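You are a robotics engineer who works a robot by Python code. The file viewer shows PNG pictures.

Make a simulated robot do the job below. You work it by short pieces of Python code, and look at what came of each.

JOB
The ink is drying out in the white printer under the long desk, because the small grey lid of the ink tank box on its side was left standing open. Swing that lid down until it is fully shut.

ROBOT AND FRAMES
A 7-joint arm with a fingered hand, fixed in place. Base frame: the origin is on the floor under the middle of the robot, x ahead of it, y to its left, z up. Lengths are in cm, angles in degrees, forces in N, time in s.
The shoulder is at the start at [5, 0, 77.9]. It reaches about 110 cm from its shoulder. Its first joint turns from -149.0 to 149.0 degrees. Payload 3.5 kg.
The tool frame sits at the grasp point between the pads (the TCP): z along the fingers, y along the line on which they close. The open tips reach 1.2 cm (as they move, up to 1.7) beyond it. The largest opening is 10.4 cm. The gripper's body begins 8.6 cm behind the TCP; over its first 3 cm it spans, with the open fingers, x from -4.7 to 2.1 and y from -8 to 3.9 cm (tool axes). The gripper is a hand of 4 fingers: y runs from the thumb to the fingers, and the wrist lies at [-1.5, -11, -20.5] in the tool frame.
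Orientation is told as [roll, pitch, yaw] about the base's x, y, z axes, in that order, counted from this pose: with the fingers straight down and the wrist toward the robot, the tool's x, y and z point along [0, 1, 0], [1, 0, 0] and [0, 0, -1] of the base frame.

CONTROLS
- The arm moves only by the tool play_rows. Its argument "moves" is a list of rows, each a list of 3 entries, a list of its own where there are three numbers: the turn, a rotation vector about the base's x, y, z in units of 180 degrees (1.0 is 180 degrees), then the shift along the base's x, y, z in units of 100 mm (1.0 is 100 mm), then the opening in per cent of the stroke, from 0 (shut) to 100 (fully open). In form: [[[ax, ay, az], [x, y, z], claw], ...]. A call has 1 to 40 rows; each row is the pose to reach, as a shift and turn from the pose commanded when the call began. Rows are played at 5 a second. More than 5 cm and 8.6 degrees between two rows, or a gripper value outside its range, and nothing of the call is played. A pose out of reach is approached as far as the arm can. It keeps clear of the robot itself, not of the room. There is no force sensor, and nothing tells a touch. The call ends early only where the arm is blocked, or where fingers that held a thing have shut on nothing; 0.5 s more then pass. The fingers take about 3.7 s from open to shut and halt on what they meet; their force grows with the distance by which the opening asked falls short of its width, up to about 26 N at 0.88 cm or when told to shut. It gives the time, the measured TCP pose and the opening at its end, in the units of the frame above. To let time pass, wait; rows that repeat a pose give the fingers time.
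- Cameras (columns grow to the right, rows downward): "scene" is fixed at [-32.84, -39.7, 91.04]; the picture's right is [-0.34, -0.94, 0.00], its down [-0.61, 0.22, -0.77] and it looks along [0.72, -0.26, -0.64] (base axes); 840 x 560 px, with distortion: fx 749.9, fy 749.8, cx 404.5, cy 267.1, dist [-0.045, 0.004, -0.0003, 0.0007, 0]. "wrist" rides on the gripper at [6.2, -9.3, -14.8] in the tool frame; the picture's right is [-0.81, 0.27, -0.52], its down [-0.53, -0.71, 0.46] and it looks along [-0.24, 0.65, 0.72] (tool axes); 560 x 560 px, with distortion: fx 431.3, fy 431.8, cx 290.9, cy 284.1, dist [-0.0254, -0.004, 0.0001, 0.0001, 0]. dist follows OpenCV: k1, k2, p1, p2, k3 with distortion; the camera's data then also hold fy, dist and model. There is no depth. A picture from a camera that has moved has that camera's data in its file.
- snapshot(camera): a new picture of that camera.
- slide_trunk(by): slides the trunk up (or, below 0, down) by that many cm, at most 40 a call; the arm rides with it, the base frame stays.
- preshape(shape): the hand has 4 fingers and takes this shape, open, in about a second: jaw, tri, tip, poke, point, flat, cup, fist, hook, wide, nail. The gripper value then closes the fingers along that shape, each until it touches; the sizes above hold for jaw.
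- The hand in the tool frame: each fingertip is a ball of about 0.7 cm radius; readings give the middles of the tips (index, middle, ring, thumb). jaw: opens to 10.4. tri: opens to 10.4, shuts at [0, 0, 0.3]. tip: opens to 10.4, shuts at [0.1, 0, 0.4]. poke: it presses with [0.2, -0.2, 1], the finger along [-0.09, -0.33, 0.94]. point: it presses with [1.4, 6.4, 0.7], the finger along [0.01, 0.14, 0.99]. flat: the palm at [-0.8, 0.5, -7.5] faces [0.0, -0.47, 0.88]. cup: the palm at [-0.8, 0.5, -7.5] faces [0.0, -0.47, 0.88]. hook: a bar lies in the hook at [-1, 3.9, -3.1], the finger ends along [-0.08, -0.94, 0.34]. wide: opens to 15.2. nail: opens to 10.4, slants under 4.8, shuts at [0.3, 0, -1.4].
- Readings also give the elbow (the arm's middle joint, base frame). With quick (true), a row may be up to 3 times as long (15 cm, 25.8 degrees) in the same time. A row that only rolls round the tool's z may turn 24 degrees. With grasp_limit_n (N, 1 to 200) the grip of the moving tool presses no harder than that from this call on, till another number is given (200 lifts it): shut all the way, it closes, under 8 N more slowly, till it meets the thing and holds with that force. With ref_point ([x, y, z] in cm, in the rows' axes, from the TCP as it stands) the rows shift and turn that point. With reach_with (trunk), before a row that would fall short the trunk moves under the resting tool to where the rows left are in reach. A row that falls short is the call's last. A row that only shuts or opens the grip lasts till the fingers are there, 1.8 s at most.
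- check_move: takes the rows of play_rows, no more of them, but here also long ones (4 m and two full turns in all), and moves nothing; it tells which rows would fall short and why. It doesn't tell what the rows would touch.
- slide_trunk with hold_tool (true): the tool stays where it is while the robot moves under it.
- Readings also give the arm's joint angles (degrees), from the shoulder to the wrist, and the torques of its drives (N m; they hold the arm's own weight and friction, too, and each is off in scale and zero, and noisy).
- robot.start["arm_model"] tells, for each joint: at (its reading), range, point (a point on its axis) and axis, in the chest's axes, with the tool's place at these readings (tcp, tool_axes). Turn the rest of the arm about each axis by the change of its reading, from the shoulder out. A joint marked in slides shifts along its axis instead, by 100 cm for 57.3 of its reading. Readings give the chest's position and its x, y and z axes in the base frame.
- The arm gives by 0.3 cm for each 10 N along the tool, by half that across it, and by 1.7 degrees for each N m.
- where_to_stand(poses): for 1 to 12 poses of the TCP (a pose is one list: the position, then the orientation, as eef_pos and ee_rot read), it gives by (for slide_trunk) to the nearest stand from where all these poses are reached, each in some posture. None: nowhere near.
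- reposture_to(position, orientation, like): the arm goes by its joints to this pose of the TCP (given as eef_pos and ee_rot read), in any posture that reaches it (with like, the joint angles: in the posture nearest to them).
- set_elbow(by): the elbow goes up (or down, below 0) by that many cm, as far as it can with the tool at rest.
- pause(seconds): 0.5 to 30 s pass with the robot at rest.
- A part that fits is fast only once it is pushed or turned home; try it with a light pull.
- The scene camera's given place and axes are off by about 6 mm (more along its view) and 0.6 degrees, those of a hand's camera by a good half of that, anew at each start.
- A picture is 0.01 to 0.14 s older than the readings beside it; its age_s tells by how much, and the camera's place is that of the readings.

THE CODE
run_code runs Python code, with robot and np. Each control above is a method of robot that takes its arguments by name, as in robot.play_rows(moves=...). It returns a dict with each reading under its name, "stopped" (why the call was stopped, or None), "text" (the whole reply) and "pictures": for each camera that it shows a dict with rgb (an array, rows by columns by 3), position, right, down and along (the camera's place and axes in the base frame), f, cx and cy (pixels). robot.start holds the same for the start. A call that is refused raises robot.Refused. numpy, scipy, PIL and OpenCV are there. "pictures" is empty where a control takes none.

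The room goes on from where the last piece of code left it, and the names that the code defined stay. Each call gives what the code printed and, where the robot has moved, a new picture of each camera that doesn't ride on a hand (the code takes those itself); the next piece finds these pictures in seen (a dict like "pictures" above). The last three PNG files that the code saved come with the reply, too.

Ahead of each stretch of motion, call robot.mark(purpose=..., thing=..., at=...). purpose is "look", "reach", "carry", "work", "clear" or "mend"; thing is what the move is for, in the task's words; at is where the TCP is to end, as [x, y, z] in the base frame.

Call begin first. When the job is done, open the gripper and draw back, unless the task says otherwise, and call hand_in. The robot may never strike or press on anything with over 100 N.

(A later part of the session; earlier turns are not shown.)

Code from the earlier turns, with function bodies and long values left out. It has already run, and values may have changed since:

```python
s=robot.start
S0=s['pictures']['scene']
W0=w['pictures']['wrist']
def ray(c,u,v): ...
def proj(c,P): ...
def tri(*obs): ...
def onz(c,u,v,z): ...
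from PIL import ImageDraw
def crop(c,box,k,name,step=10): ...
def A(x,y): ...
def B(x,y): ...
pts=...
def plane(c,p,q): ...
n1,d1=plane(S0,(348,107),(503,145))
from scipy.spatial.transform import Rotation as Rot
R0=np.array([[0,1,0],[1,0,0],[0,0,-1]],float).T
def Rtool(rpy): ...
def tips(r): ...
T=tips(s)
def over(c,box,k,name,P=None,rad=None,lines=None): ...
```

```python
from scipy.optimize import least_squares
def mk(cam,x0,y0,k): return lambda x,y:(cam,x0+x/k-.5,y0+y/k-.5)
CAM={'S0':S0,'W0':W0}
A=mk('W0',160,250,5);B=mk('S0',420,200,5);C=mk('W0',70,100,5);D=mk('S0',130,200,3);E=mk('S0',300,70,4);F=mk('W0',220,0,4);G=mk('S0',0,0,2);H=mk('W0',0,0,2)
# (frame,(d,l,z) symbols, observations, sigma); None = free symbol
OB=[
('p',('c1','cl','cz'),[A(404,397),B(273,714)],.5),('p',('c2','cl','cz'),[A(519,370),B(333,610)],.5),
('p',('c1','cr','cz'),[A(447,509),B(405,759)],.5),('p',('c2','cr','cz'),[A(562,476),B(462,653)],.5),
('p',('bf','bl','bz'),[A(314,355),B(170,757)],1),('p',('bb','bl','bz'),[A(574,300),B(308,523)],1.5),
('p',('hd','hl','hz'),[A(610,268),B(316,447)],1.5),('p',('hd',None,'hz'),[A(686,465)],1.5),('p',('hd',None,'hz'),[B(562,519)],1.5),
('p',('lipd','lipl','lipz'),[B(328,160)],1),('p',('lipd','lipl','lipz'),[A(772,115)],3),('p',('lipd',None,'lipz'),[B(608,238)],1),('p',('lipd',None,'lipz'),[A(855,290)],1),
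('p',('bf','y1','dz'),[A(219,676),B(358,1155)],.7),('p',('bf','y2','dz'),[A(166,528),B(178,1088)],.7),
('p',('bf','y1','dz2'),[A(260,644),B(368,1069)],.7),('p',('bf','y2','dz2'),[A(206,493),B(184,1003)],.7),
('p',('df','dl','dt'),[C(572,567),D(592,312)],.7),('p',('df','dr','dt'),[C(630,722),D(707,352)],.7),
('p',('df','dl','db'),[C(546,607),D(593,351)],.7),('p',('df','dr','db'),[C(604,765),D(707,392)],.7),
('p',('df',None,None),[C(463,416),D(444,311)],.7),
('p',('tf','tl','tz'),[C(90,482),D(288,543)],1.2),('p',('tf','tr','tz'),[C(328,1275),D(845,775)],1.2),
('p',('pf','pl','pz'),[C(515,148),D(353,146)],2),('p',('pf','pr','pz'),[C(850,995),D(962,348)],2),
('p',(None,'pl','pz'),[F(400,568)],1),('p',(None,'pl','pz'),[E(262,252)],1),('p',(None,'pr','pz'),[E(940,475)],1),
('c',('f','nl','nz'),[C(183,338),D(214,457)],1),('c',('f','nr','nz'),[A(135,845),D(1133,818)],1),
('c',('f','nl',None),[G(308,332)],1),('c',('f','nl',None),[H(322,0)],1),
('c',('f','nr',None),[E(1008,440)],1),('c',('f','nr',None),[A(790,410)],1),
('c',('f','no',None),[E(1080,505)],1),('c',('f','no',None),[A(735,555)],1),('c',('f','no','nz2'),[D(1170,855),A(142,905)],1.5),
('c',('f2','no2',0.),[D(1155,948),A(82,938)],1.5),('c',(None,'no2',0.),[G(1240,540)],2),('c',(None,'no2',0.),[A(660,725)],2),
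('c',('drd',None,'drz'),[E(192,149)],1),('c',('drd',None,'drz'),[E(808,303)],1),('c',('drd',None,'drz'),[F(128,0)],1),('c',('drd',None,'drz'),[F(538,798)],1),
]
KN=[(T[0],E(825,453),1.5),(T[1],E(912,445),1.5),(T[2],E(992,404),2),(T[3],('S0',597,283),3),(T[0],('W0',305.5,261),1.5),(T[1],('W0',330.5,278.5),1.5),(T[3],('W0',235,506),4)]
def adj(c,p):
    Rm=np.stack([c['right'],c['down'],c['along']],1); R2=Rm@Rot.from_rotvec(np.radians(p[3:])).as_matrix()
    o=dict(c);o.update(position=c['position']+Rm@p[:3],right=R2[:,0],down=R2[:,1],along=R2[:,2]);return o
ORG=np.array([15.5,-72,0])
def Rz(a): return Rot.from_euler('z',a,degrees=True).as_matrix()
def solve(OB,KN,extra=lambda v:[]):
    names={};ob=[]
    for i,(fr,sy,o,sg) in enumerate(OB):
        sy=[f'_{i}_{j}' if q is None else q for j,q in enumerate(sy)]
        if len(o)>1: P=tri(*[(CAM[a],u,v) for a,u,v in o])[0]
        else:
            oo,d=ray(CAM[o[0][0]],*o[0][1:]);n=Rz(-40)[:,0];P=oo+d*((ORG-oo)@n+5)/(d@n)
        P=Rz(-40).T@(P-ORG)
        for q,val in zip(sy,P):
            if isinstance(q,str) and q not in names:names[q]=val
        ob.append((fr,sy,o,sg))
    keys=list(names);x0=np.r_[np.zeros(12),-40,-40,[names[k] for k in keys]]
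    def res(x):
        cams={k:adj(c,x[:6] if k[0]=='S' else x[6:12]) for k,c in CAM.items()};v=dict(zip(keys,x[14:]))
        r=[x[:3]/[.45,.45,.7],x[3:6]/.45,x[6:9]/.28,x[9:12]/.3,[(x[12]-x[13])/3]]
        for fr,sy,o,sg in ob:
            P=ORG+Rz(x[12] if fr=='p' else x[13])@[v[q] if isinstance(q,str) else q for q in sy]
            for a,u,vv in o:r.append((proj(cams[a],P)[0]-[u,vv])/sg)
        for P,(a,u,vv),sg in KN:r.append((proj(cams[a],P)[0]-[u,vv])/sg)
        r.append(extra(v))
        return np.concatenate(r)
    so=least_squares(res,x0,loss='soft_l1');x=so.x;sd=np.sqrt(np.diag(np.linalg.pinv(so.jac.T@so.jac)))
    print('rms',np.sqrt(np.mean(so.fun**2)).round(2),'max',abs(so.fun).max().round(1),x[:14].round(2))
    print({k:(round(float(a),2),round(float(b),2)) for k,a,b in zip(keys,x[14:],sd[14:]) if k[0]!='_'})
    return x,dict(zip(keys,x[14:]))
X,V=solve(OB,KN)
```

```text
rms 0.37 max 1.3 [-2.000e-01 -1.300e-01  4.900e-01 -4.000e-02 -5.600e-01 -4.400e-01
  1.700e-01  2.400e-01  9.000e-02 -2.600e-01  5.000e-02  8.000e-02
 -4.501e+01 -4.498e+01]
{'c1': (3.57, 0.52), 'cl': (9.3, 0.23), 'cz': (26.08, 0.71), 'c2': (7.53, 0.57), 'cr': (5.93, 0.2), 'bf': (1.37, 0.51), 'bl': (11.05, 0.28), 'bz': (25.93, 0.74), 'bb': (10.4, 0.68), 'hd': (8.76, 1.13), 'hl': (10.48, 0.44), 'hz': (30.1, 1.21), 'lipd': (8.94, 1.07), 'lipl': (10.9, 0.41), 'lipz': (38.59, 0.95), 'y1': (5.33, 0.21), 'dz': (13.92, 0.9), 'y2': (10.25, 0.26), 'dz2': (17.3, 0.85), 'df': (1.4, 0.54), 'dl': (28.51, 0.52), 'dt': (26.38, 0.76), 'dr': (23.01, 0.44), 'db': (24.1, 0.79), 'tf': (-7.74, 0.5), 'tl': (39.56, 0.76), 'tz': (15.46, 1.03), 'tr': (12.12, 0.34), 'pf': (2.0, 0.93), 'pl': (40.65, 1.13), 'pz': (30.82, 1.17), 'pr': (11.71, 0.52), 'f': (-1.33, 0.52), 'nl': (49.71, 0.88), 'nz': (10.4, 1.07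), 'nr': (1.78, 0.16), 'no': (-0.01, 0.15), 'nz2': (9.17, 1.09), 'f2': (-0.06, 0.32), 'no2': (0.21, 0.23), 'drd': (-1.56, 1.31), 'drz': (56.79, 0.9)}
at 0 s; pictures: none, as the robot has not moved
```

```python
np.set_printoptions(suppress=True,precision=2)
X,V=solve(OB,KN,lambda v:[(v['hd']-v['bb'])/.3,(v['hl']-v['bl'])/.2,(v['lipl']-v['hl'])/.2])
RN=Rz(-45)
N2B=lambda p:ORG+RN@np.array(p,float)
B2N=lambda P:(np.array(P,float)-ORG)@RN
FT=np.array([-1.1,5.87,0.47])   # middle fingertip in the tool frame
def pose(tipN,pitch):
    R=Rtool([0,-pitch,-45]);return N2B(tipN)-R@FT,R
def rows(cur,poses,claw=100):
    out=[];pp,pr=cur
    for p,R in poses:
        assert np.linalg.norm(p-pp)<5 and np.degrees(Rot.from_matrix(R@pr.T).magnitude())<8.6
        pp,pr=p,R
        out.append([(Rot.from_matrix(R@cur[1].T).as_rotvec()/np.pi).tolist(),((p-cur[0])/10).tolist(),claw])
    return out
HM=[((x,y,z),r) for x in(.6,-1.1,-2.8) for y,z,r in[(5.9,.4,.8),(6.4,-3,1),(5,-7,1.4)]]+[((0,-5.9,.2),.9),((0,-5.5,-3),1.2),((0,-4.5,-7),2.2)]+[((x,y,z),0) for x in(-4.7,2.1) for y in(-8,3.9) for z in(-8.6,-11.6)]+[((-1.5,-11,-20.5),6),((-1.5,-6.5,-14.5),4.5),((6.2,-9.3,-14.8),3)]
BOX={'panel':((-1.3,0,0),(50,1.8,72)),'drawer':((-2,0,56),(50,52,72)),'desk':((-6,-10,68),(50,150,76)),'printer':((1.2,11.1,10),(32,41,31.3)),'tank':((1.4,4,10),(10.4,11,26)),'lid':((9,4,26),(11.6,11,38.5)),'tray':((-8,12,13),(2,40,16))}
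def clear(poses,skip=()):
    o={}
    for k,(a,b) in BOX.items():
        if k in skip: continue
        o[k]=min((round(float(np.linalg.norm(q-np.clip(q,a,b))-r),1),i,h) for i,(p,R) in enumerate(poses) for h,r in HM for q in [B2N(p+R@np.array(h))])
    return o
cur=(np.array(s['eef_pos']),Rtool(s['ee_rot']))
t0=B2N(cur[0]+cur[1]@FT); t2=np.array([1,7.4,41.5]); t1=np.array([-12,7.4,43])
R1=pose(t2,30)[1]; rv=Rot.from_matrix(R1@cur[1].T).as_rotvec()
P1=[]
for i in range(1,15):
    u=i/14;u=u*u*(3-2*u)
    t=(1-u)**2*t0+2*u*(1-u)*t1+u*u*t2;R=Rot.from_rotvec(rv*u).as_matrix()@cur[1]
    P1.append((N2B(t)-R@FT,R))
print(t0,clear(P1))
print(robot.check_move(moves=rows(cur,P1))['text'])
later=[pose((13.5,7.4,41),30),pose((13.5,7.4,36.5),30),pose((6,7.4,35),22),pose((3,7.4,29),15)]
for q in later: print(clear([q],('lid',)))
print(robot.check_move(moves=rows(cur,P1)+[[(Rot.from_matrix(R@cur[1].T).as_rotvec()/np.pi).tolist(),((p-cur[0])/10).tolist(),100] for p,R in later])['text'])
```

```text
rms 0.39 max 1.3 [ -0.19  -0.15   0.53  -0.06  -0.57  -0.43   0.17   0.23   0.08  -0.27
   0.05   0.08 -45.01 -44.98]
{'c1': (3.58, 0.52), 'cl': (9.3, 0.24), 'cz': (26.05, 0.71), 'c2': (7.54, 0.57), 'cr': (5.94, 0.2), 'bf': (1.31, 0.51), 'bl': (11.01, 0.27), 'bz': (26.02, 0.74), 'bb': (10.27, 0.67), 'hd': (10.16, 0.71), 'hl': (10.99, 0.29), 'hz': (28.64, 0.79), 'lipd': (9.12, 0.84), 'lipl': (10.97, 0.32), 'lipz': (38.42, 0.75), 'y1': (5.31, 0.21), 'dz': (13.98, 0.9), 'y2': (10.23, 0.26), 'dz2': (17.36, 0.85), 'df': (1.39, 0.54), 'dl': (28.5, 0.52), 'dt': (26.38, 0.76), 'dr': (23.0, 0.44), 'db': (24.1, 0.8), 'tf': (-7.76, 0.5), 'tl': (39.54, 0.76), 'tz': (15.48, 1.03), 'tr': (12.11, 0.34), 'pf': (1.98, 0.93), 'pl': (40.61, 1.13), 'pz': (30.84, 1.17), 'pr': (11.69, 0.52), 'f': (-1.35, 0.52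), 'nl': (49.67, 0.88), 'nz': (10.42, 1.07), 'nr': (1.78, 0.16), 'no': (-0.02, 0.15), 'nz2': (9.19, 1.09), 'f2': (-0.08, 0.32), 'no2': (0.2, 0.23), 'drd': (-1.43, 1.31), 'drz': (56.7, 0.9)}
[-12.03   1.13  60.84] {'panel': (2.9, 11, (-2.8, 6.4, -3)), 'drawer': (6.9, 13, (-4.7, 3.9, -11.6)), 'desk': (4.1, 0, (-2.8, 5, -7)), 'printer': (9.7, 12, (0.6, 5.9, 0.4)), 'tank': (13.7, 13, (0, -5.9, 0.2)), 'lid': (7.8, 13, (-2.8, 5.9, 0.4)), 'tray': (19.3, 13, (0, -5.9, 0.2))}
every row is in reach
fingertips at the last pose, as now bent (base frame): [[22.6, -66.1, 41.7], [21.5, -67.4, 41.7], [20.2, -68.4, 42.1], [15.0, -59.3, 36.0]]
{'panel': (1.7, 0, (-1.5, -6.5, -14.5)), 'drawer': (4.2, 0, (-1.5, -6.5, -14.5)), 'desk': (12.2, 0, (-1.5, -11, -20.5)), 'printer': (3.9, 0, (0, -5.9, 0.2)), 'tank': (8.4, 0, (0, -5.9, 0.2)), 'tray': (18.8, 0, (0, -5.9, 0.2))}
{'panel': (1.7, 0, (-1.5, -6.5, -14.5)), 'drawer': (7.7, 0, (-1.5, -11, -20.5)), 'desk': (16.5, 0, (-1.5, -11, -20.5)), 'printer': (1.7, 0, (0, -5.9, 0.2)), 'tank': (3.9, 0, (0, -5.9, 0.2)), 'tray': (14.4, 0, (0, -5.9, 0.2))}
{'panel': (2.0, 0, (-4.7, 3.9, -11.6)), 'drawer': (10.4, 0, (-1.5, -6.5, -14.5)), 'desk': (17.0, 0, (-1.5, -11, -20.5)), 'printer': (3.5, 0, (0.6, 5.9, 0.4)), 'tank': (7.1, 0, (0, -5.9, 0.2)), 'tray': (14.3, 0, (0, -5.9, 0.2))}
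{'panel': (2.0, 0, (-4.7, 3.9, -8.6)), 'drawer': (14.1, 0, (-1.5, -11, -20.5)), 'desk': (20.4, 0, (-1.5, -11, -20.5)), 'printer': (1.2, 0, (0.6, 5.9, 0.4)), 'tank': (2.3, 0, (-2.8, 5.9, 0.4)), 'tray': (9.9, 0, (0, -5.9, 0.2))}
every row is in reach
fingertips at the last pose, as now bent (base frame): [[24.0, -67.5, 29.3], [22.9, -68.8, 29.2], [21.7, -69.9, 29.6], [15.6, -59.9, 26.3]]
at 0 s; pictures: scene
```

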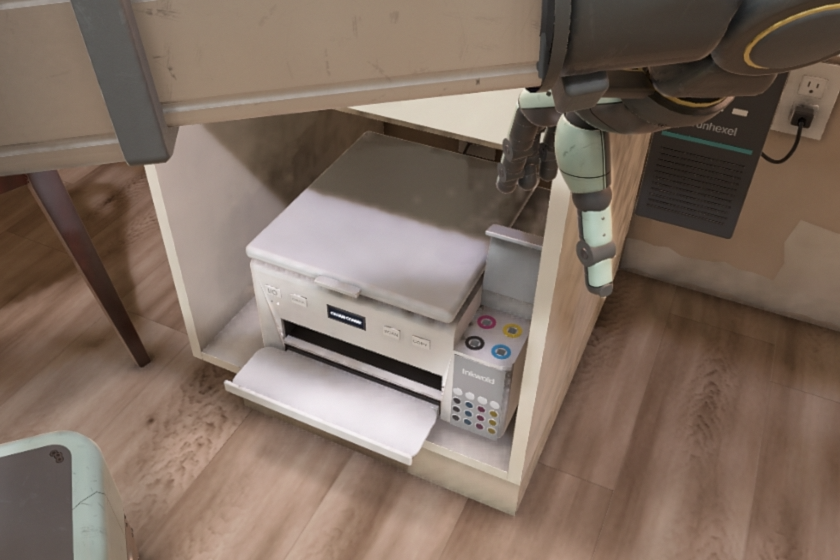

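```python
robot.mark(purpose='reach',thing='small grey lid of the ink tank box',at=P1[-1][0].round(1).tolist())
r1=robot.play_rows(moves=rows(cur,P1)); cur=P1[-1]
print(r1['text'],r1['stopped'],cur[0])
W1=robot.snapshot(camera='wrist')['pictures']['wrist']
crop(W1,(0,0,560,560),2,'a.png',20);
```

```text
time_s: 4.0
eef_pos: [18.45, -62.77, 39.14]
ee_rot: [0.2, -29.8, -45.0]
finger_gap: 10.37
shape: jaw
fingertips: [[0.61, 5.76, 0.33], [-1.1, 5.87, 0.47], [-2.8, 5.96, -0.03], [-0.01, -5.88, 0.19]]
joint angles: [91.8, 62.1, 4.7, 4.7, 85.6, -42.2, -106.6]
joint torques: [2.18, 17.37, -16.66, -12.7, 0.97, -0.31, -0.15]
elbow: [3.59, -40.93, 56.27]
joints allow a turn about the tool's z of: [40.0, -110.0]
trunk travel left (down, up): [-26.4, 44.6]
chest position: [-0.13, -0.04, 77.88]
chest axes: [[1.0, 0.0, 0.0011], [0.0, 1.0, 0.0004], [-0.0011, -0.0004, 1.0]] None [ 18.46 -62.94  38.97]
at 4 s; pictures: scene, a.png
```

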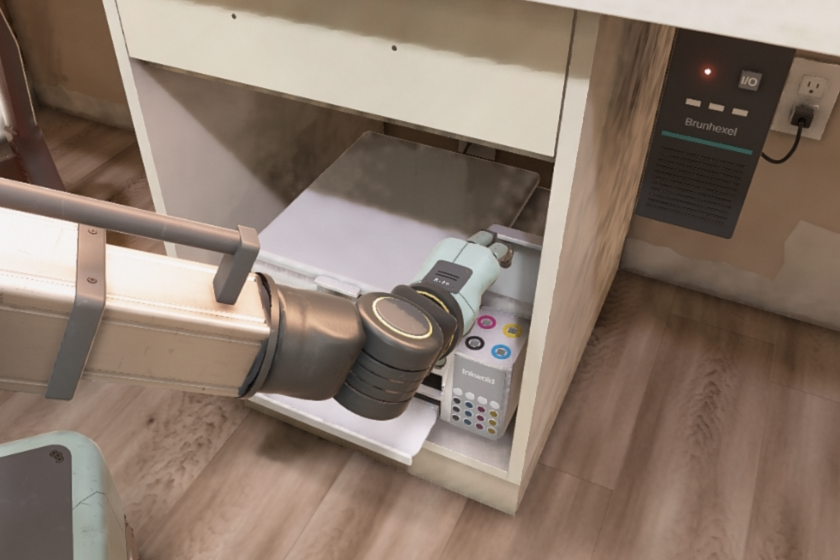

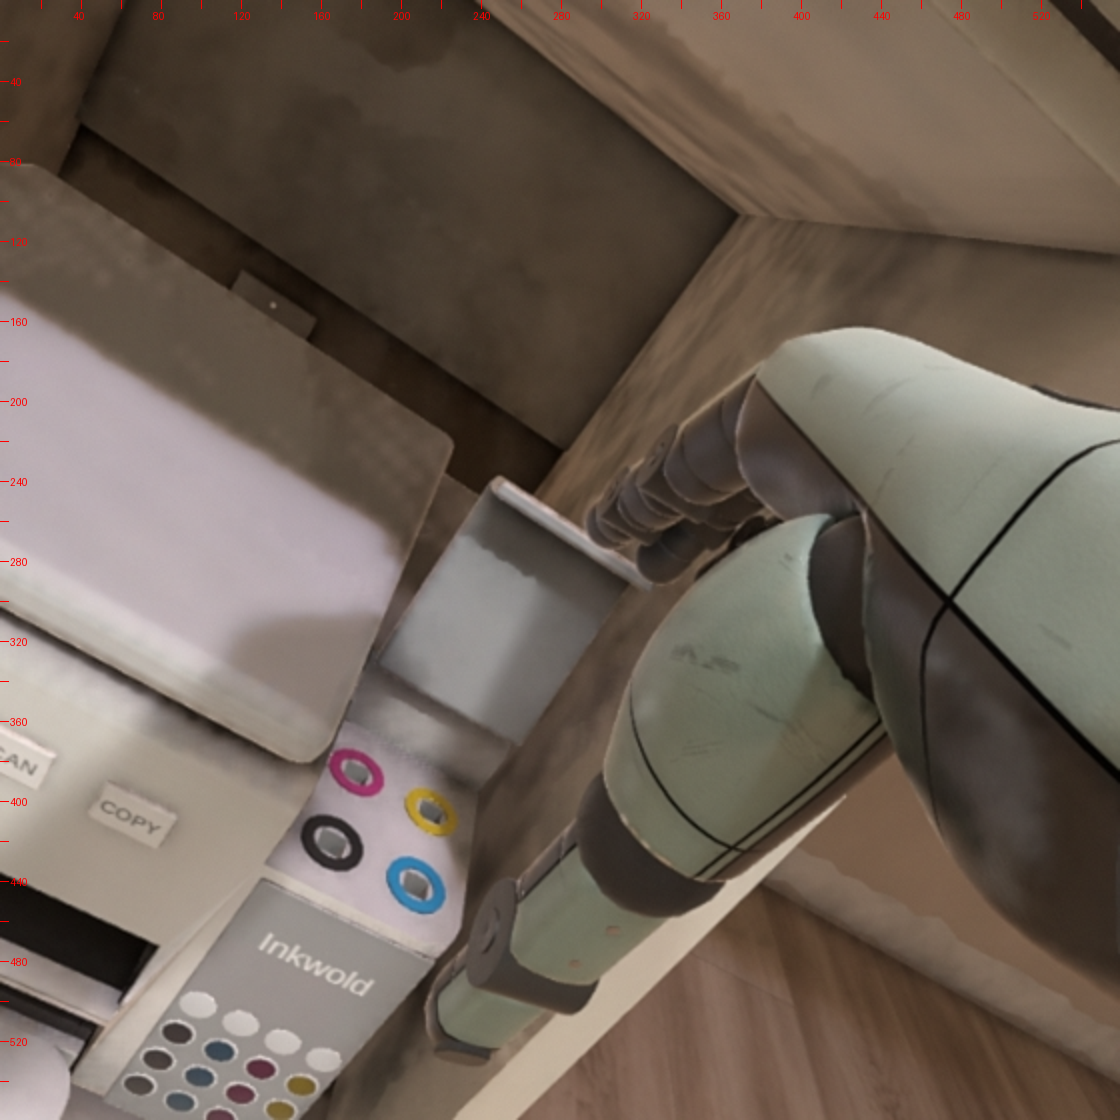

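```python
CAM['W1']=W1; S1=seen['scene']
crop(W1,(160,220,350,420),6,'a.png')
crop(W1,(40,360,260,560),5,'b.png')
print(B2N(W1['position']))
```

```text
[-19.81  14.79  47.39]
at 4 s; pictures: a.png, b.png
```

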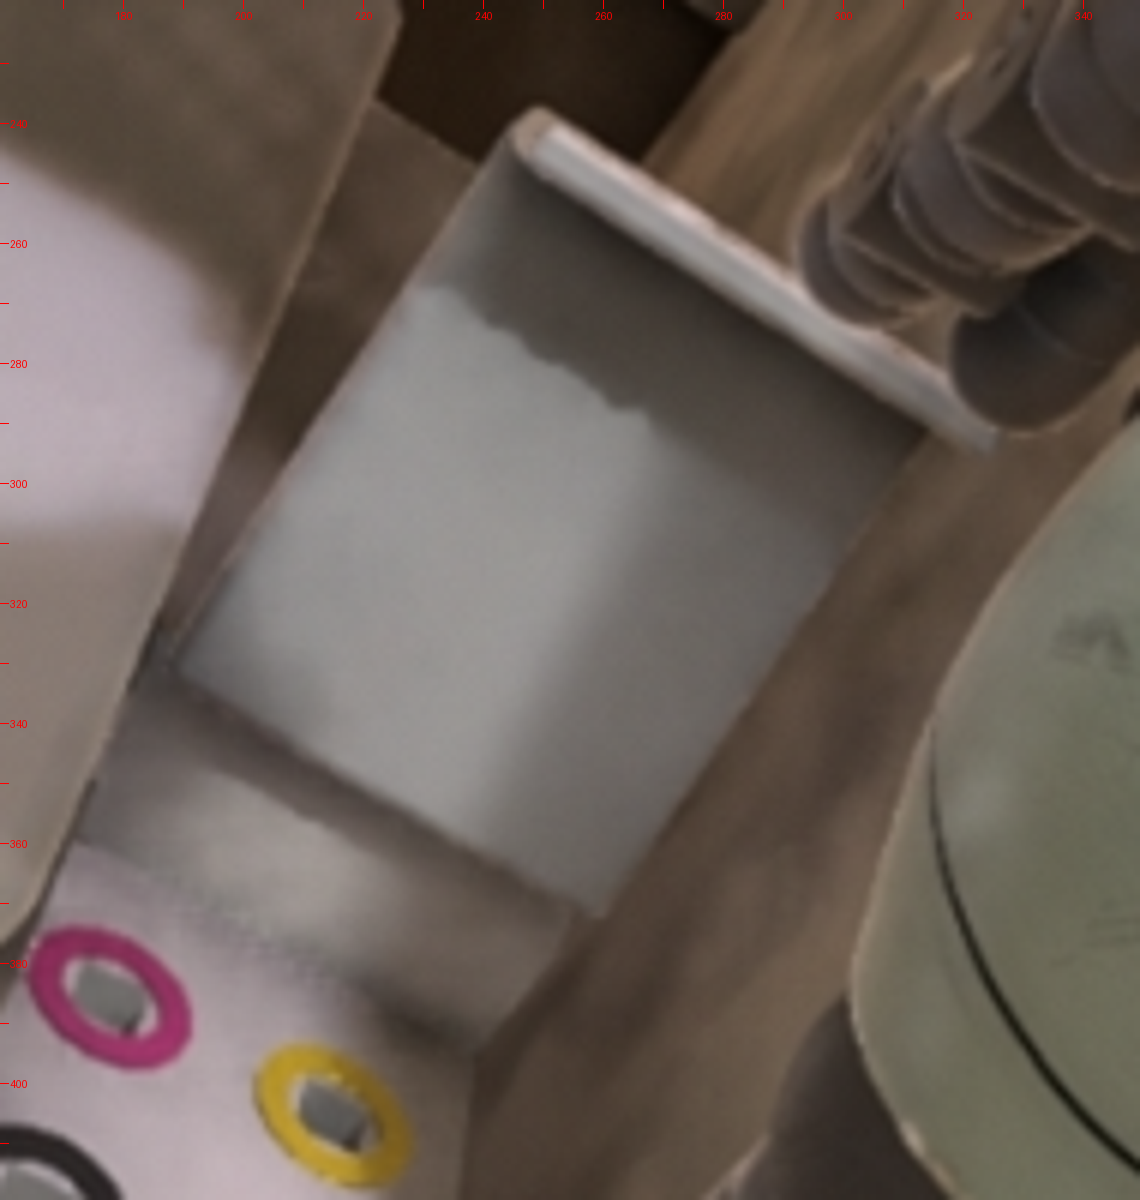

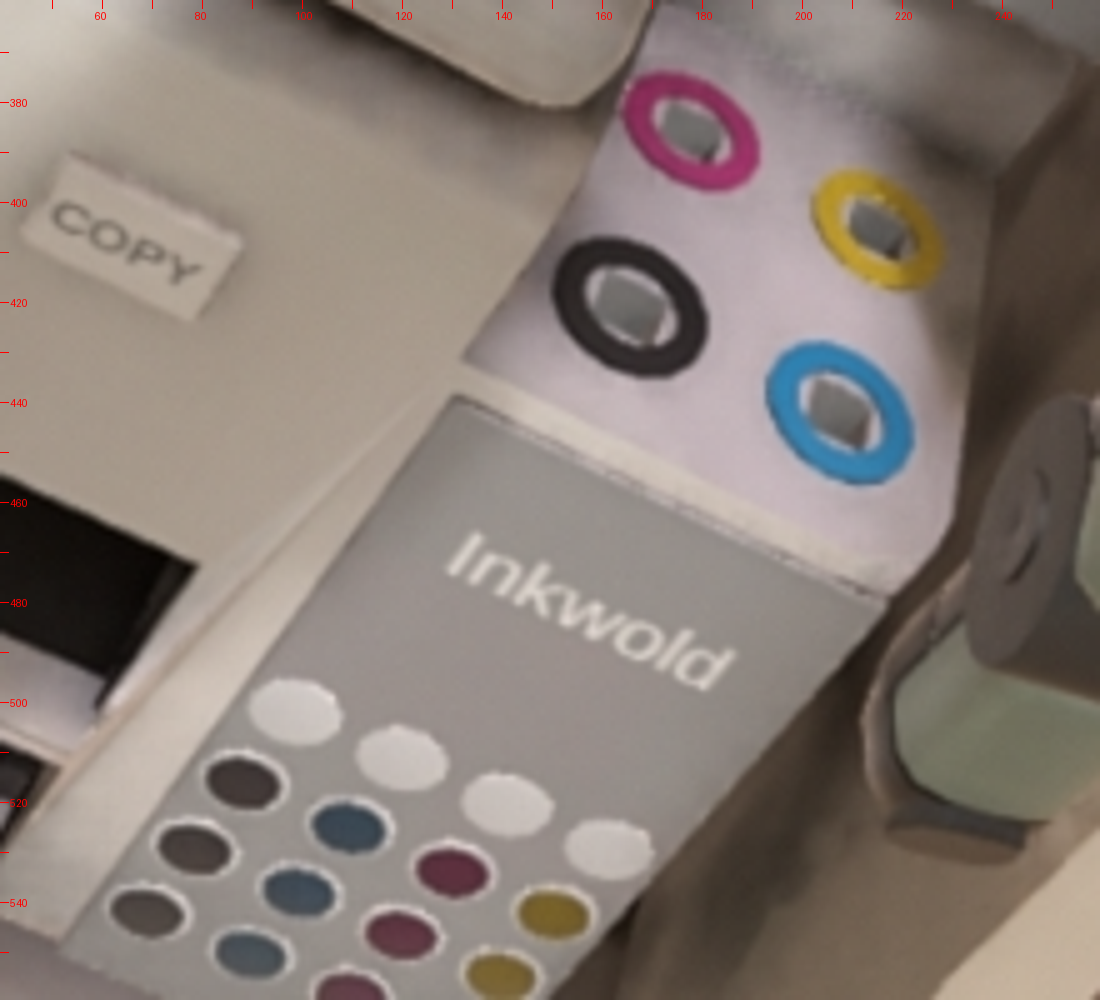

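```python
I=mk('W1',160,220,6);J=mk('W1',40,360,5);K=mk('W1',0,0,2)
OB2=OB+[
('p',('c1','cl','cz'),[J(630,308)],.7),('p',('c2','cl','cz'),[J(691,131)],.7),('p',('c1','cr','cz'),[J(839,413)],.7),('p',('c2','cr','cz'),[J(877,230)],.7),
('p',('bf','y2','dz'),[J(147,912)],.7),('p',('bf','y2','dz2'),[J(243,782)],.7),('p',('bf','y1','dz2'),[J(553,914)],.7),
('p',('bf','bl','bz'),[J(460,365)],3),('p',('bb','br','bz'),[I(478,1050)],1.5),('p',('bb',None,'bz'),[I(78,840)],1.5),('p',(None,'br','bz'),[J(952,520)],1.5),('p',(None,'br','bz'),[B(470,815)],1),
('p',('hd','hl','hz'),[I(178,670)],1),('p',('hd','hr','hz'),[I(603,918)],1),
('p',('lipd','lipl','lipz'),[I(542,148)],1.5),('p',('lipd','hr','lipz'),[I(1000,437)],1.5),
('p',('topd','hl','topz'),[B(368,121)],1.5),('p',('topd',None,'topz'),[B(618,187)],1),('p',('topd','hl','topz'),[I(530,108)],2),
('p',('md','hr','mz'),[I(925,430)],1),('p',('md','hl','mz'),[I(518,160)],3),
('c',(None,'nr','ceil'),[K(742,213)],2),('c',(None,'nr','ceil'),[K(1118,254)],2),
('c',('f','nr',None),[K(455,1118)],1.5),('c',('f','no',None),[K(520,1118)],1.5),('c',('f','no',None),[K(845,797)],1.5),
('c',('drd',None,'drz'),[K(1085,0)],3),
('p',(None,'pr','pz'),[I(380,85)],2),
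]
X,V=solve(OB2,KN,lambda v:[(v['lipl']-v['hl'])/.1])
Wc=adj(W1,X[6:12]);Sc=adj(S0,X[:6])
def onl(c,u,v,l):
    o,d=ray(c,u,v);o=B2N(o);d=d@RN;return o+d*(l-o[1])/d[1]
for q in [I(603,918),I(760,680),I(925,430),I(990,453)]: print(onl(Wc,*q[1:],V['hr']))
for q in [B(316,447),B(335,310),B(355,190)]: print(onl(Sc,*q[1:],V['hl']))
for q in [A(610,268),A(690,205),A(780,150)]: print(onl(adj(W0,X[6:12]),*q[1:],V['hl']))
print(B2N(tips(r1)))
```

```text
rms 0.39 max 1.2 [ -0.3   -0.05   0.57   0.05  -0.43  -0.37   0.11   0.21  -0.04  -0.3
   0.25   0.13 -45.07 -45.07]
{'c1': (3.81, 0.13), 'cl': (9.3, 0.07), 'cz': (25.91, 0.15), 'c2': (7.8, 0.14), 'cr': (5.92, 0.07), 'bf': (1.47, 0.15), 'bl': (11.02, 0.11), 'bz': (25.91, 0.2), 'bb': (10.56, 0.25), 'hd': (9.48, 0.28), 'hl': (10.81, 0.1), 'hz': (29.56, 0.2), 'lipd': (9.3, 0.21), 'lipl': (10.87, 0.11), 'lipz': (38.36, 0.14), 'y1': (5.27, 0.08), 'dz': (13.97, 0.26), 'y2': (10.18, 0.08), 'dz2': (17.35, 0.24), 'df': (1.47, 0.28), 'dl': (28.44, 0.24), 'dt': (26.46, 0.34), 'dr': (22.93, 0.21), 'db': (24.18, 0.36), 'tf': (-7.68, 0.35), 'tl': (39.45, 0.48), 'tz': (15.58, 0.65), 'tr': (12.05, 0.23), 'pf': (1.99, 0.41), 'pl': (40.49, 0.52), 'pz': (30.98, 0.49), 'pr': (11.58, 0.21), 'f': (-1.39, 0.12), 'nl': (49.43, 0.32), 'nz': (10.74, 0.31), 'nr': (1.69, 0.08), 'no': (-0.08, 0.08), 'nz2': (9.46, 0.38), 'f2': (0.07, 0.24), 'no2': (0.14, 0.2), 'drd': (-0.68, 0.14), 'drz': (56.26, 0.11), 'br': (3.93, 0.11), 'hr': (4.14, 0.12), 'topd': (11.91, 0.43), 'topz': (37.83, 0.29), 'md': (11.78, 0.41), 'mz': (37.15, 0.16), 'ceil': (54.96, 0.15)}
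[ 9.44  4.14 29.58]
[10.57  4.14 33.29]
[11.74  4.14 37.16]
[ 9.16  4.14 38.19]
[ 9.97 10.81 29.03]
[10.49 10.81 33.04]
[11.19 10.81 36.22]
[10.04 10.81 28.84]
[10.26 10.81 32.9 ]
[11.37 10.81 35.89]
[[ 0.72  9.22 41.72]
 [ 0.89  7.51 41.65]
 [ 0.72  5.81 42.12]
 [-9.45  8.6  36.05]]
at 4 s; pictures: none, as the robot has not moved
```

```python
from scipy.interpolate import CubicSpline
def path(keys,n):
    keys=np.array(keys,float);L=np.r_[0,np.cumsum(np.linalg.norm(np.diff(keys[:,:3],axis=0),axis=1))]
    cs=CubicSpline(L/L[-1],keys,bc_type='natural');u=np.arange(1,n+1)/n;u=.35*u+.65*u*u*(3-2*u)
    q=cs(u);print(q);return [pose(k[:3],k[3]) for k in q]
BOX['drawer']=((-2,0,54.9),(50,52,72));BOX['lid']=((9.1,4,26),(12.4,11,38.6))
P2=path([(1,7.4,41.5,30),(7,7.5,41.1,30),(12,7.5,40.4,30),(14.6,7.5,38.4,29),(14.9,7.5,35.7,27)],12)
print(clear(P2))
print(robot.check_move(moves=rows(cur,P2))['text'])
robot.mark(purpose='reach',thing='small grey lid of the ink tank box',at=P2[-1][0].round(1).tolist())
r2=robot.play_rows(moves=rows(cur,P2)); cur=P2[-1]
print(r2['text'],r2['stopped'],cur[0]);print(B2N(tips(r2)))
W2=robot.snapshot(camera='wrist')['pictures']['wrist']
crop(W2,(0,0,560,560),2,'a.png',20);
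```

```text
[[ 1.71  7.42 41.44 29.99]
 [ 2.81  7.44 41.36 29.97]
 [ 4.22  7.46 41.26 29.96]
 [ 5.86  7.49 41.15 29.97]
 [ 7.64  7.5  41.08 30.03]
 [ 9.5   7.51 40.96 30.09]
 [11.35  7.5  40.61 30.06]
 [13.09  7.5  39.89 29.81]
 [14.35  7.5  38.82 29.26]
 [14.85  7.5  37.57 28.43]
 [14.92  7.5  36.46 27.59]
 [14.9   7.5  35.7  27.  ]]
{'panel': (1.0, 11, (-1.5, -6.5, -14.5)), 'drawer': (4.2, 7, (-1.5, -6.5, -14.5)), 'desk': (13.3, 6, (-1.5, -11, -20.5)), 'printer': (1.6, 10, (0, -5.9, 0.2)), 'tank': (3.7, 11, (0, -5.9, 0.2)), 'lid': (0.5, 11, (-2.8, 6.4, -3)), 'tray': (14.3, 11, (0, -5.9, 0.2))}
every row is in reach
fingertips at the last pose, as now bent (base frame): [[32.5, -75.9, 36.0], [31.4, -77.1, 35.9], [30.1, -78.2, 36.3], [24.7, -68.9, 30.7]]
time_s: 6.9
eef_pos: [28.33, -72.64, 33.69]
ee_rot: [0.0, -27.1, -45.1]
finger_gap: 10.37
shape: jaw
fingertips: [[0.54, 5.95, 0.24], [-1.1, 5.87, 0.47], [-2.8, 5.96, -0.03], [-0.01, -5.88, 0.19]]
joint angles: [81.7, 63.0, 8.1, 8.1, 83.5, -32.8, -100.3]
joint torques: [2.45, 18.62, -14.6, -11.8, 0.47, 0.09, -0.23]
elbow: [12.45, -51.38, 51.58]
joints allow a turn about the tool's z of: [30.0, -130.0]
trunk travel left (down, up): [-26.4, 44.6]
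chest position: [-0.13, -0.04, 77.88]
chest axes: [[1.0, 0.0, 0.001], [0.0, 1.0, 0.0004], [-0.001, -0.0004, 1.0]] None [ 28.27 -72.61  33.45]
[[14.93  9.15 36.19]
 [14.96  7.51 35.95]
 [14.81  5.81 36.43]
 [ 4.38  8.62 30.84]]
at 7 s; pictures: scene, a.png
```

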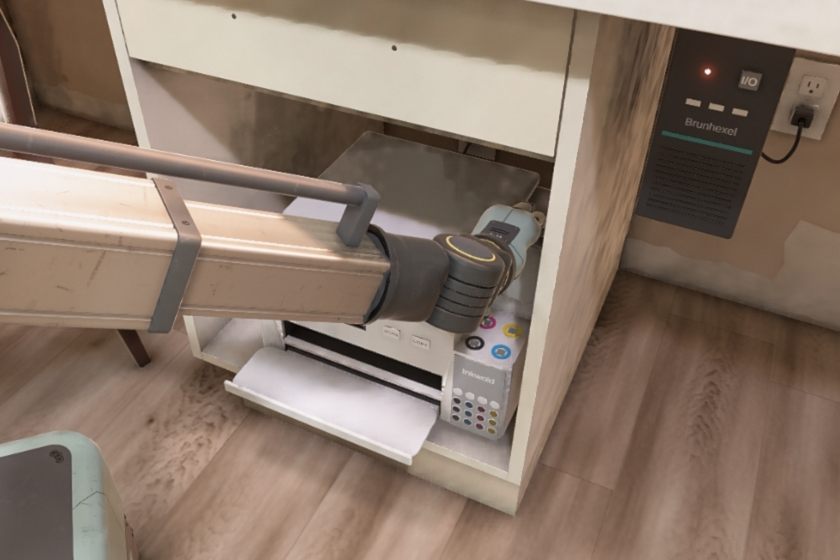

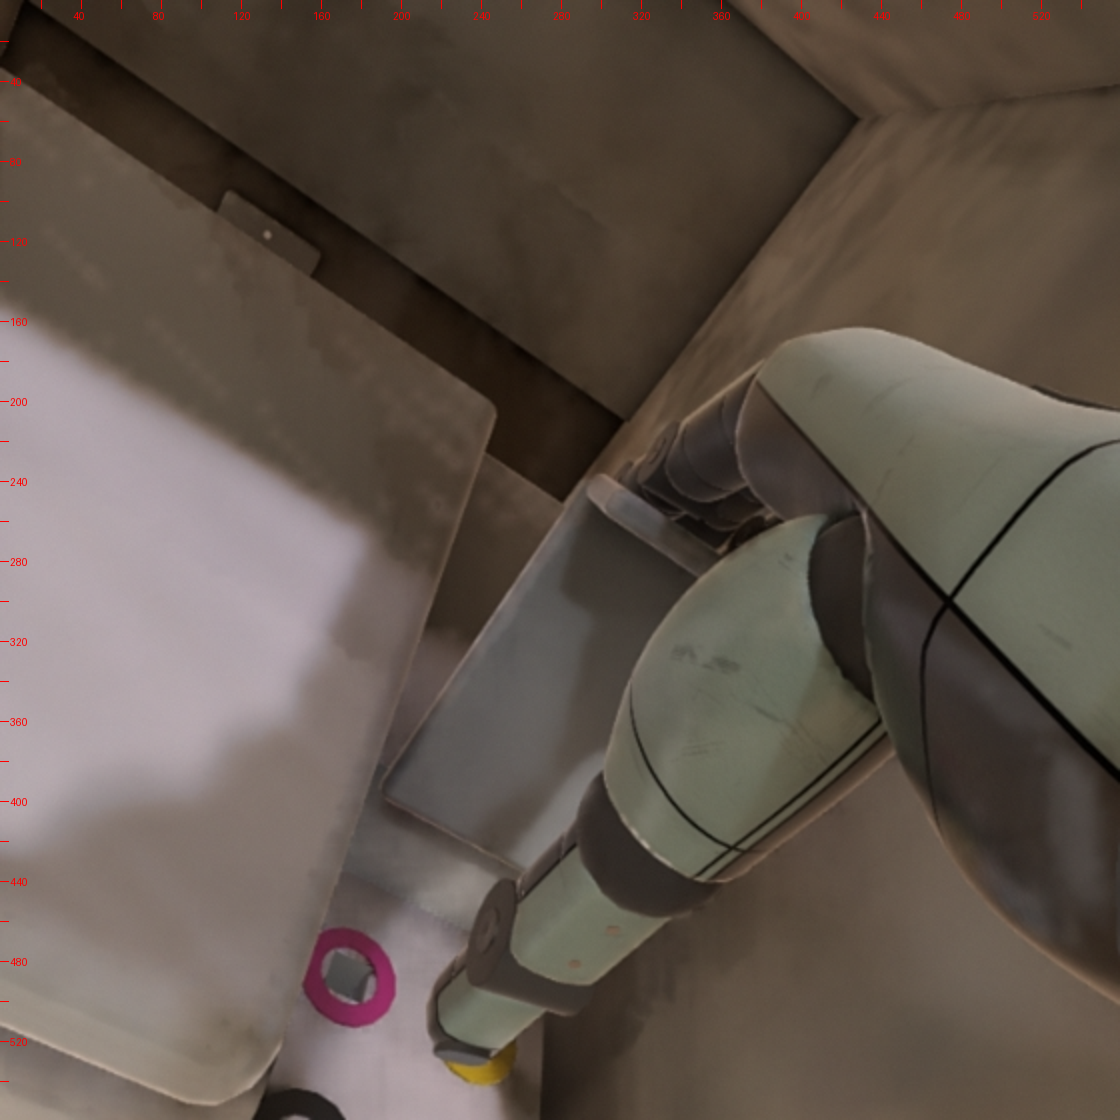

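```python
Wc2=adj(W2,X[6:12])
PP=[N2B(p) for p in [(V['lipd'],V['lipl'],V['lipz']),(V['topd'],V['hl'],V['topz']),(V['hd'],V['hl'],V['hz']),(V['c2'],V['cl'],V['cz'])]]+list(tips(r2))
over(Wc2,(140,200,400,540),4,'a.png',PP)
over(Wc2,(270,190,400,310),8,'b.png',PP)
for q in [(191.5,397),(240,319),(293,243),(300,241),(303,250)]: print(onl(Wc2,*q,V['hl']))
```

```text
[ 9.21 10.81 29.84]
[11.04 10.81 33.4 ]
[11.92 10.81 37.45]
[11.07 10.81 37.94]
[ 9.72 10.81 38.1 ]
at 7 s; pictures: a.png, b.png
```

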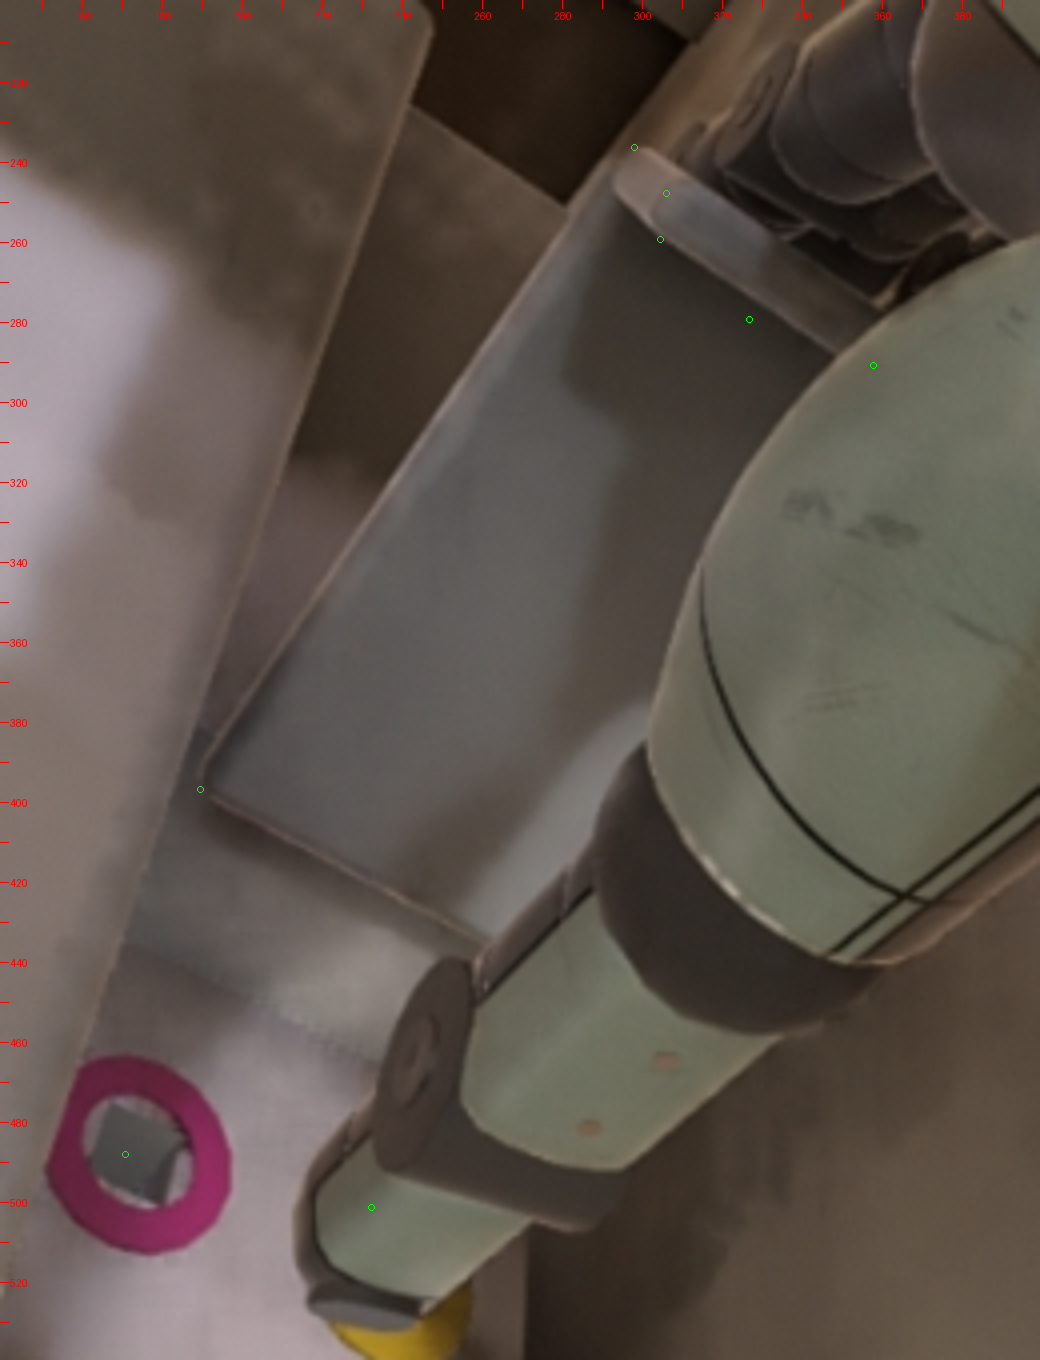

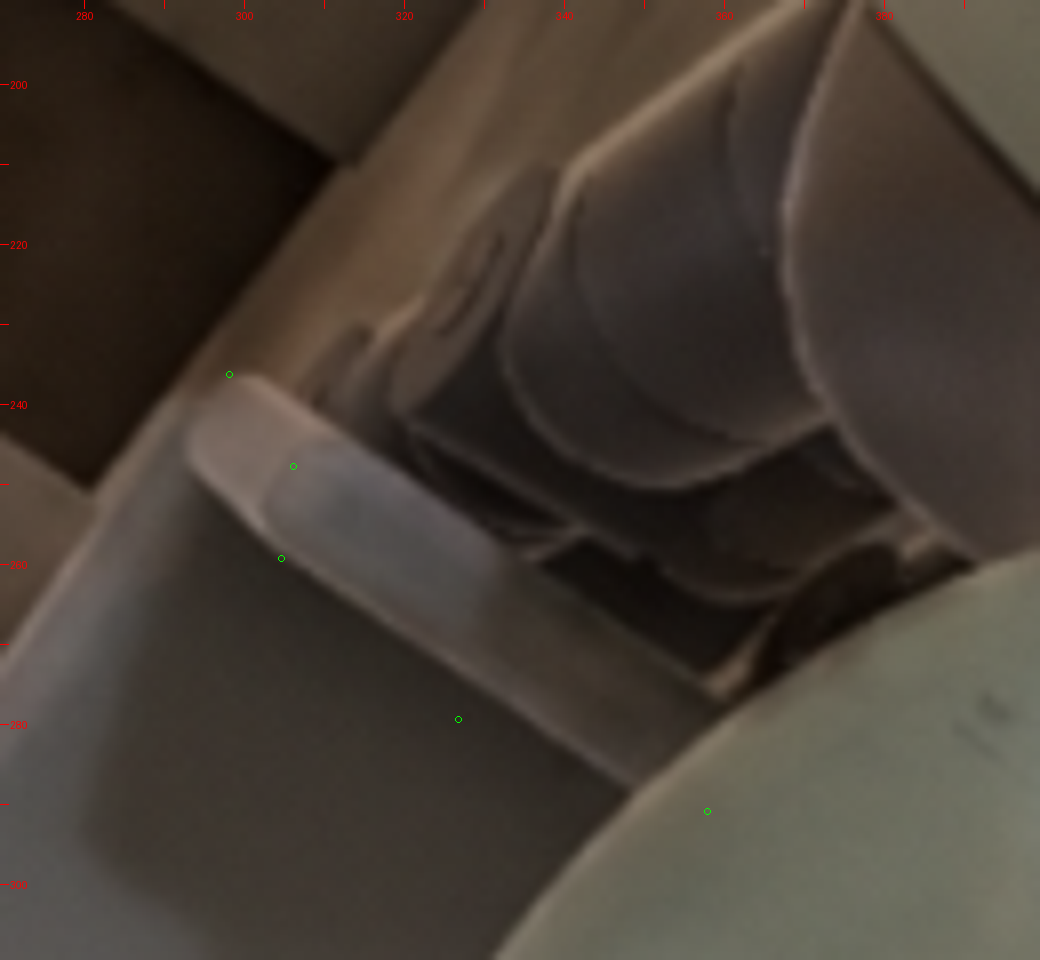

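```python
Hh=(10.1,29.3)
def arc(phi,r,p): return (Hh[0]-r*np.cos(np.radians(phi)),7.5,Hh[1]+r*np.sin(np.radians(phi)),p)
P3=path([(14.9,7.5,35.7,27),arc(110,6.8,25),arc(90,6.5,23),arc(70,6.5,21),arc(50,6.5,19),arc(33,6.6,17),arc(17,6.7,16)],16)
print(clear(P3,('lid',)))
print(robot.check_move(moves=rows(cur,P3))['text'])
robot.mark(purpose='work',thing='small grey lid of the ink tank box',at=P3[-1][0].round(1).tolist())
r3=robot.play_rows(moves=rows(cur,P3)); cur=P3[-1]
print(r3['text'],r3['stopped'],cur[0]);print(B2N(tips(r3)))
W3=robot.snapshot(camera='wrist')['pictures']['wrist']
crop(W3,(0,0,560,560),2,'a.png',20);
```

```text
[[14.52  7.5  35.69 26.69]
 [13.96  7.5  35.68 26.25]
 [13.25  7.5  35.67 25.68]
 [12.42  7.5  35.69 25.  ]
 [11.49  7.5  35.75 24.21]
 [10.49  7.5  35.8  23.34]
 [ 9.43  7.5  35.76 22.4 ]
 [ 8.36  7.5  35.56 21.44]
 [ 7.35  7.5  35.18 20.52]
 [ 6.43  7.5  34.65 19.61]
 [ 5.62  7.5  34.03 18.59]
 [ 4.95  7.5  33.38 17.58]
 [ 4.45  7.5  32.72 16.84]
 [ 4.1   7.5  32.11 16.41]
 [ 3.85  7.5  31.61 16.16]
 [ 3.69  7.5  31.26 16.  ]]
{'panel': (1.2, 0, (-1.5, -6.5, -14.5)), 'drawer': (5.3, 0, (-1.5, -11, -20.5)), 'desk': (14.9, 5, (-1.5, -11, -20.5)), 'printer': (1.1, 14, (0.6, 5.9, 0.4)), 'tank': (3.7, 0, (0, -5.9, 0.2)), 'tray': (11.8, 15, (0, -5.9, 0.2))}
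every row is in reach
fingertips at the last pose, as now bent (base frame): [[24.7, -68.1, 31.7], [23.5, -69.2, 31.5], [22.2, -70.4, 31.9], [16.2, -60.4, 28.4]]
time_s: 10.6
eef_pos: [20.09, -64.43, 30.25]
ee_rot: [-0.1, -16.1, -45.2]
finger_gap: 10.18
shape: jaw
fingertips: [[0.59, 5.88, 0.38], [-1.1, 5.87, 0.47], [-2.8, 5.96, -0.03], [-0.01, -5.88, 0.19]]
joint angles: [87.2, 60.2, 6.4, 6.4, 67.2, -35.5, -91.3]
joint torques: [1.16, 17.76, -17.17, -13.17, 0.87, 0.08, -0.19]
elbow: [7.21, -45.02, 51.84]
joints allow a turn about the tool's z of: [30.0, -130.0]
trunk travel left (down, up): [-26.4, 44.6]
chest position: [-0.13, -0.04, 77.88]
chest axes: [[1.0, 0.0, 0.001], [0.0, 1.0, 0.0004], [-0.001, -0.0004, 1.0]] None [ 20.11 -64.45  30.09]
[[ 3.65  9.17 31.51]
 [ 3.66  7.48 31.43]
 [ 3.6   5.78 31.94]
 [-7.7   8.61 28.44]]
at 11 s; pictures: scene, a.png
```

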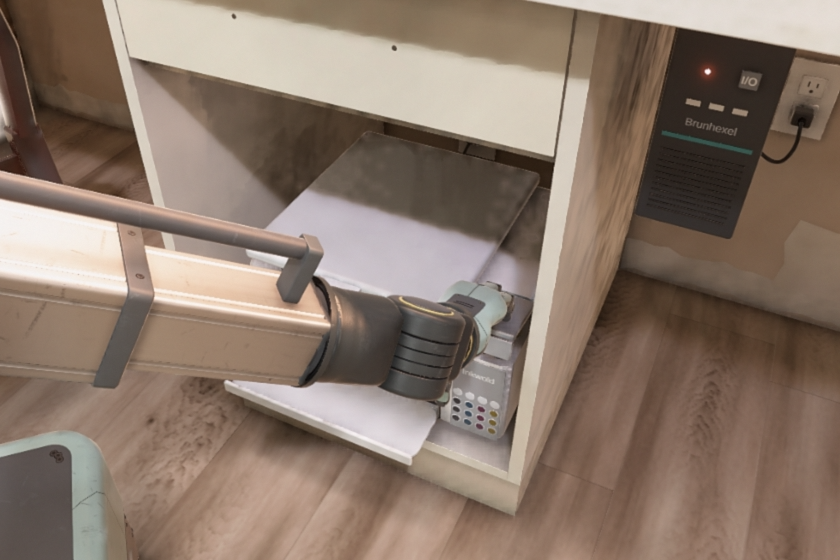

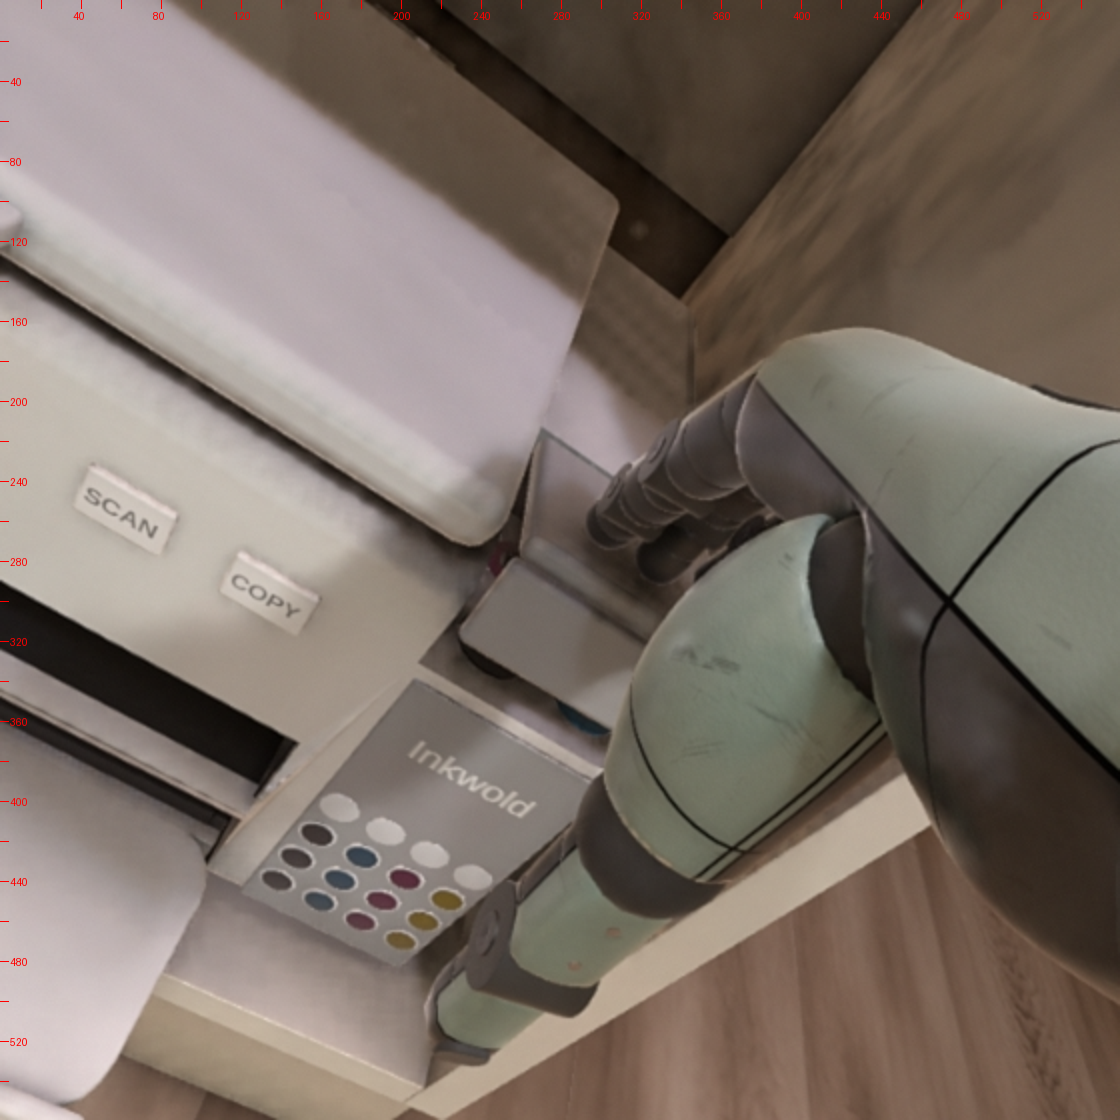

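```python
Wc3=adj(W3,X[6:12])
PP=[N2B(p) for p in [(V['bf'],V['bl'],V['bz']),(V['c1'],V['cl'],V['cz']),(V['c1'],V['cr'],V['cz'])]]+list(tips(r3))
over(Wc3,(190,195,360,400),6,'a.png',PP)
crop(seen['scene'],(450,270,560,400),8,'b.png')
for q in [(229,316),(257,279),(261,277),(270,222)]: print(onl(Wc3,*q,V['hl']))
```

```text
[ 1.38 10.81 27.6 ]
[ 1.9  10.81 30.1 ]
[ 1.51 10.81 30.59]
[ 9.88 10.81 29.01]
at 11 s; pictures: a.png, b.png
```

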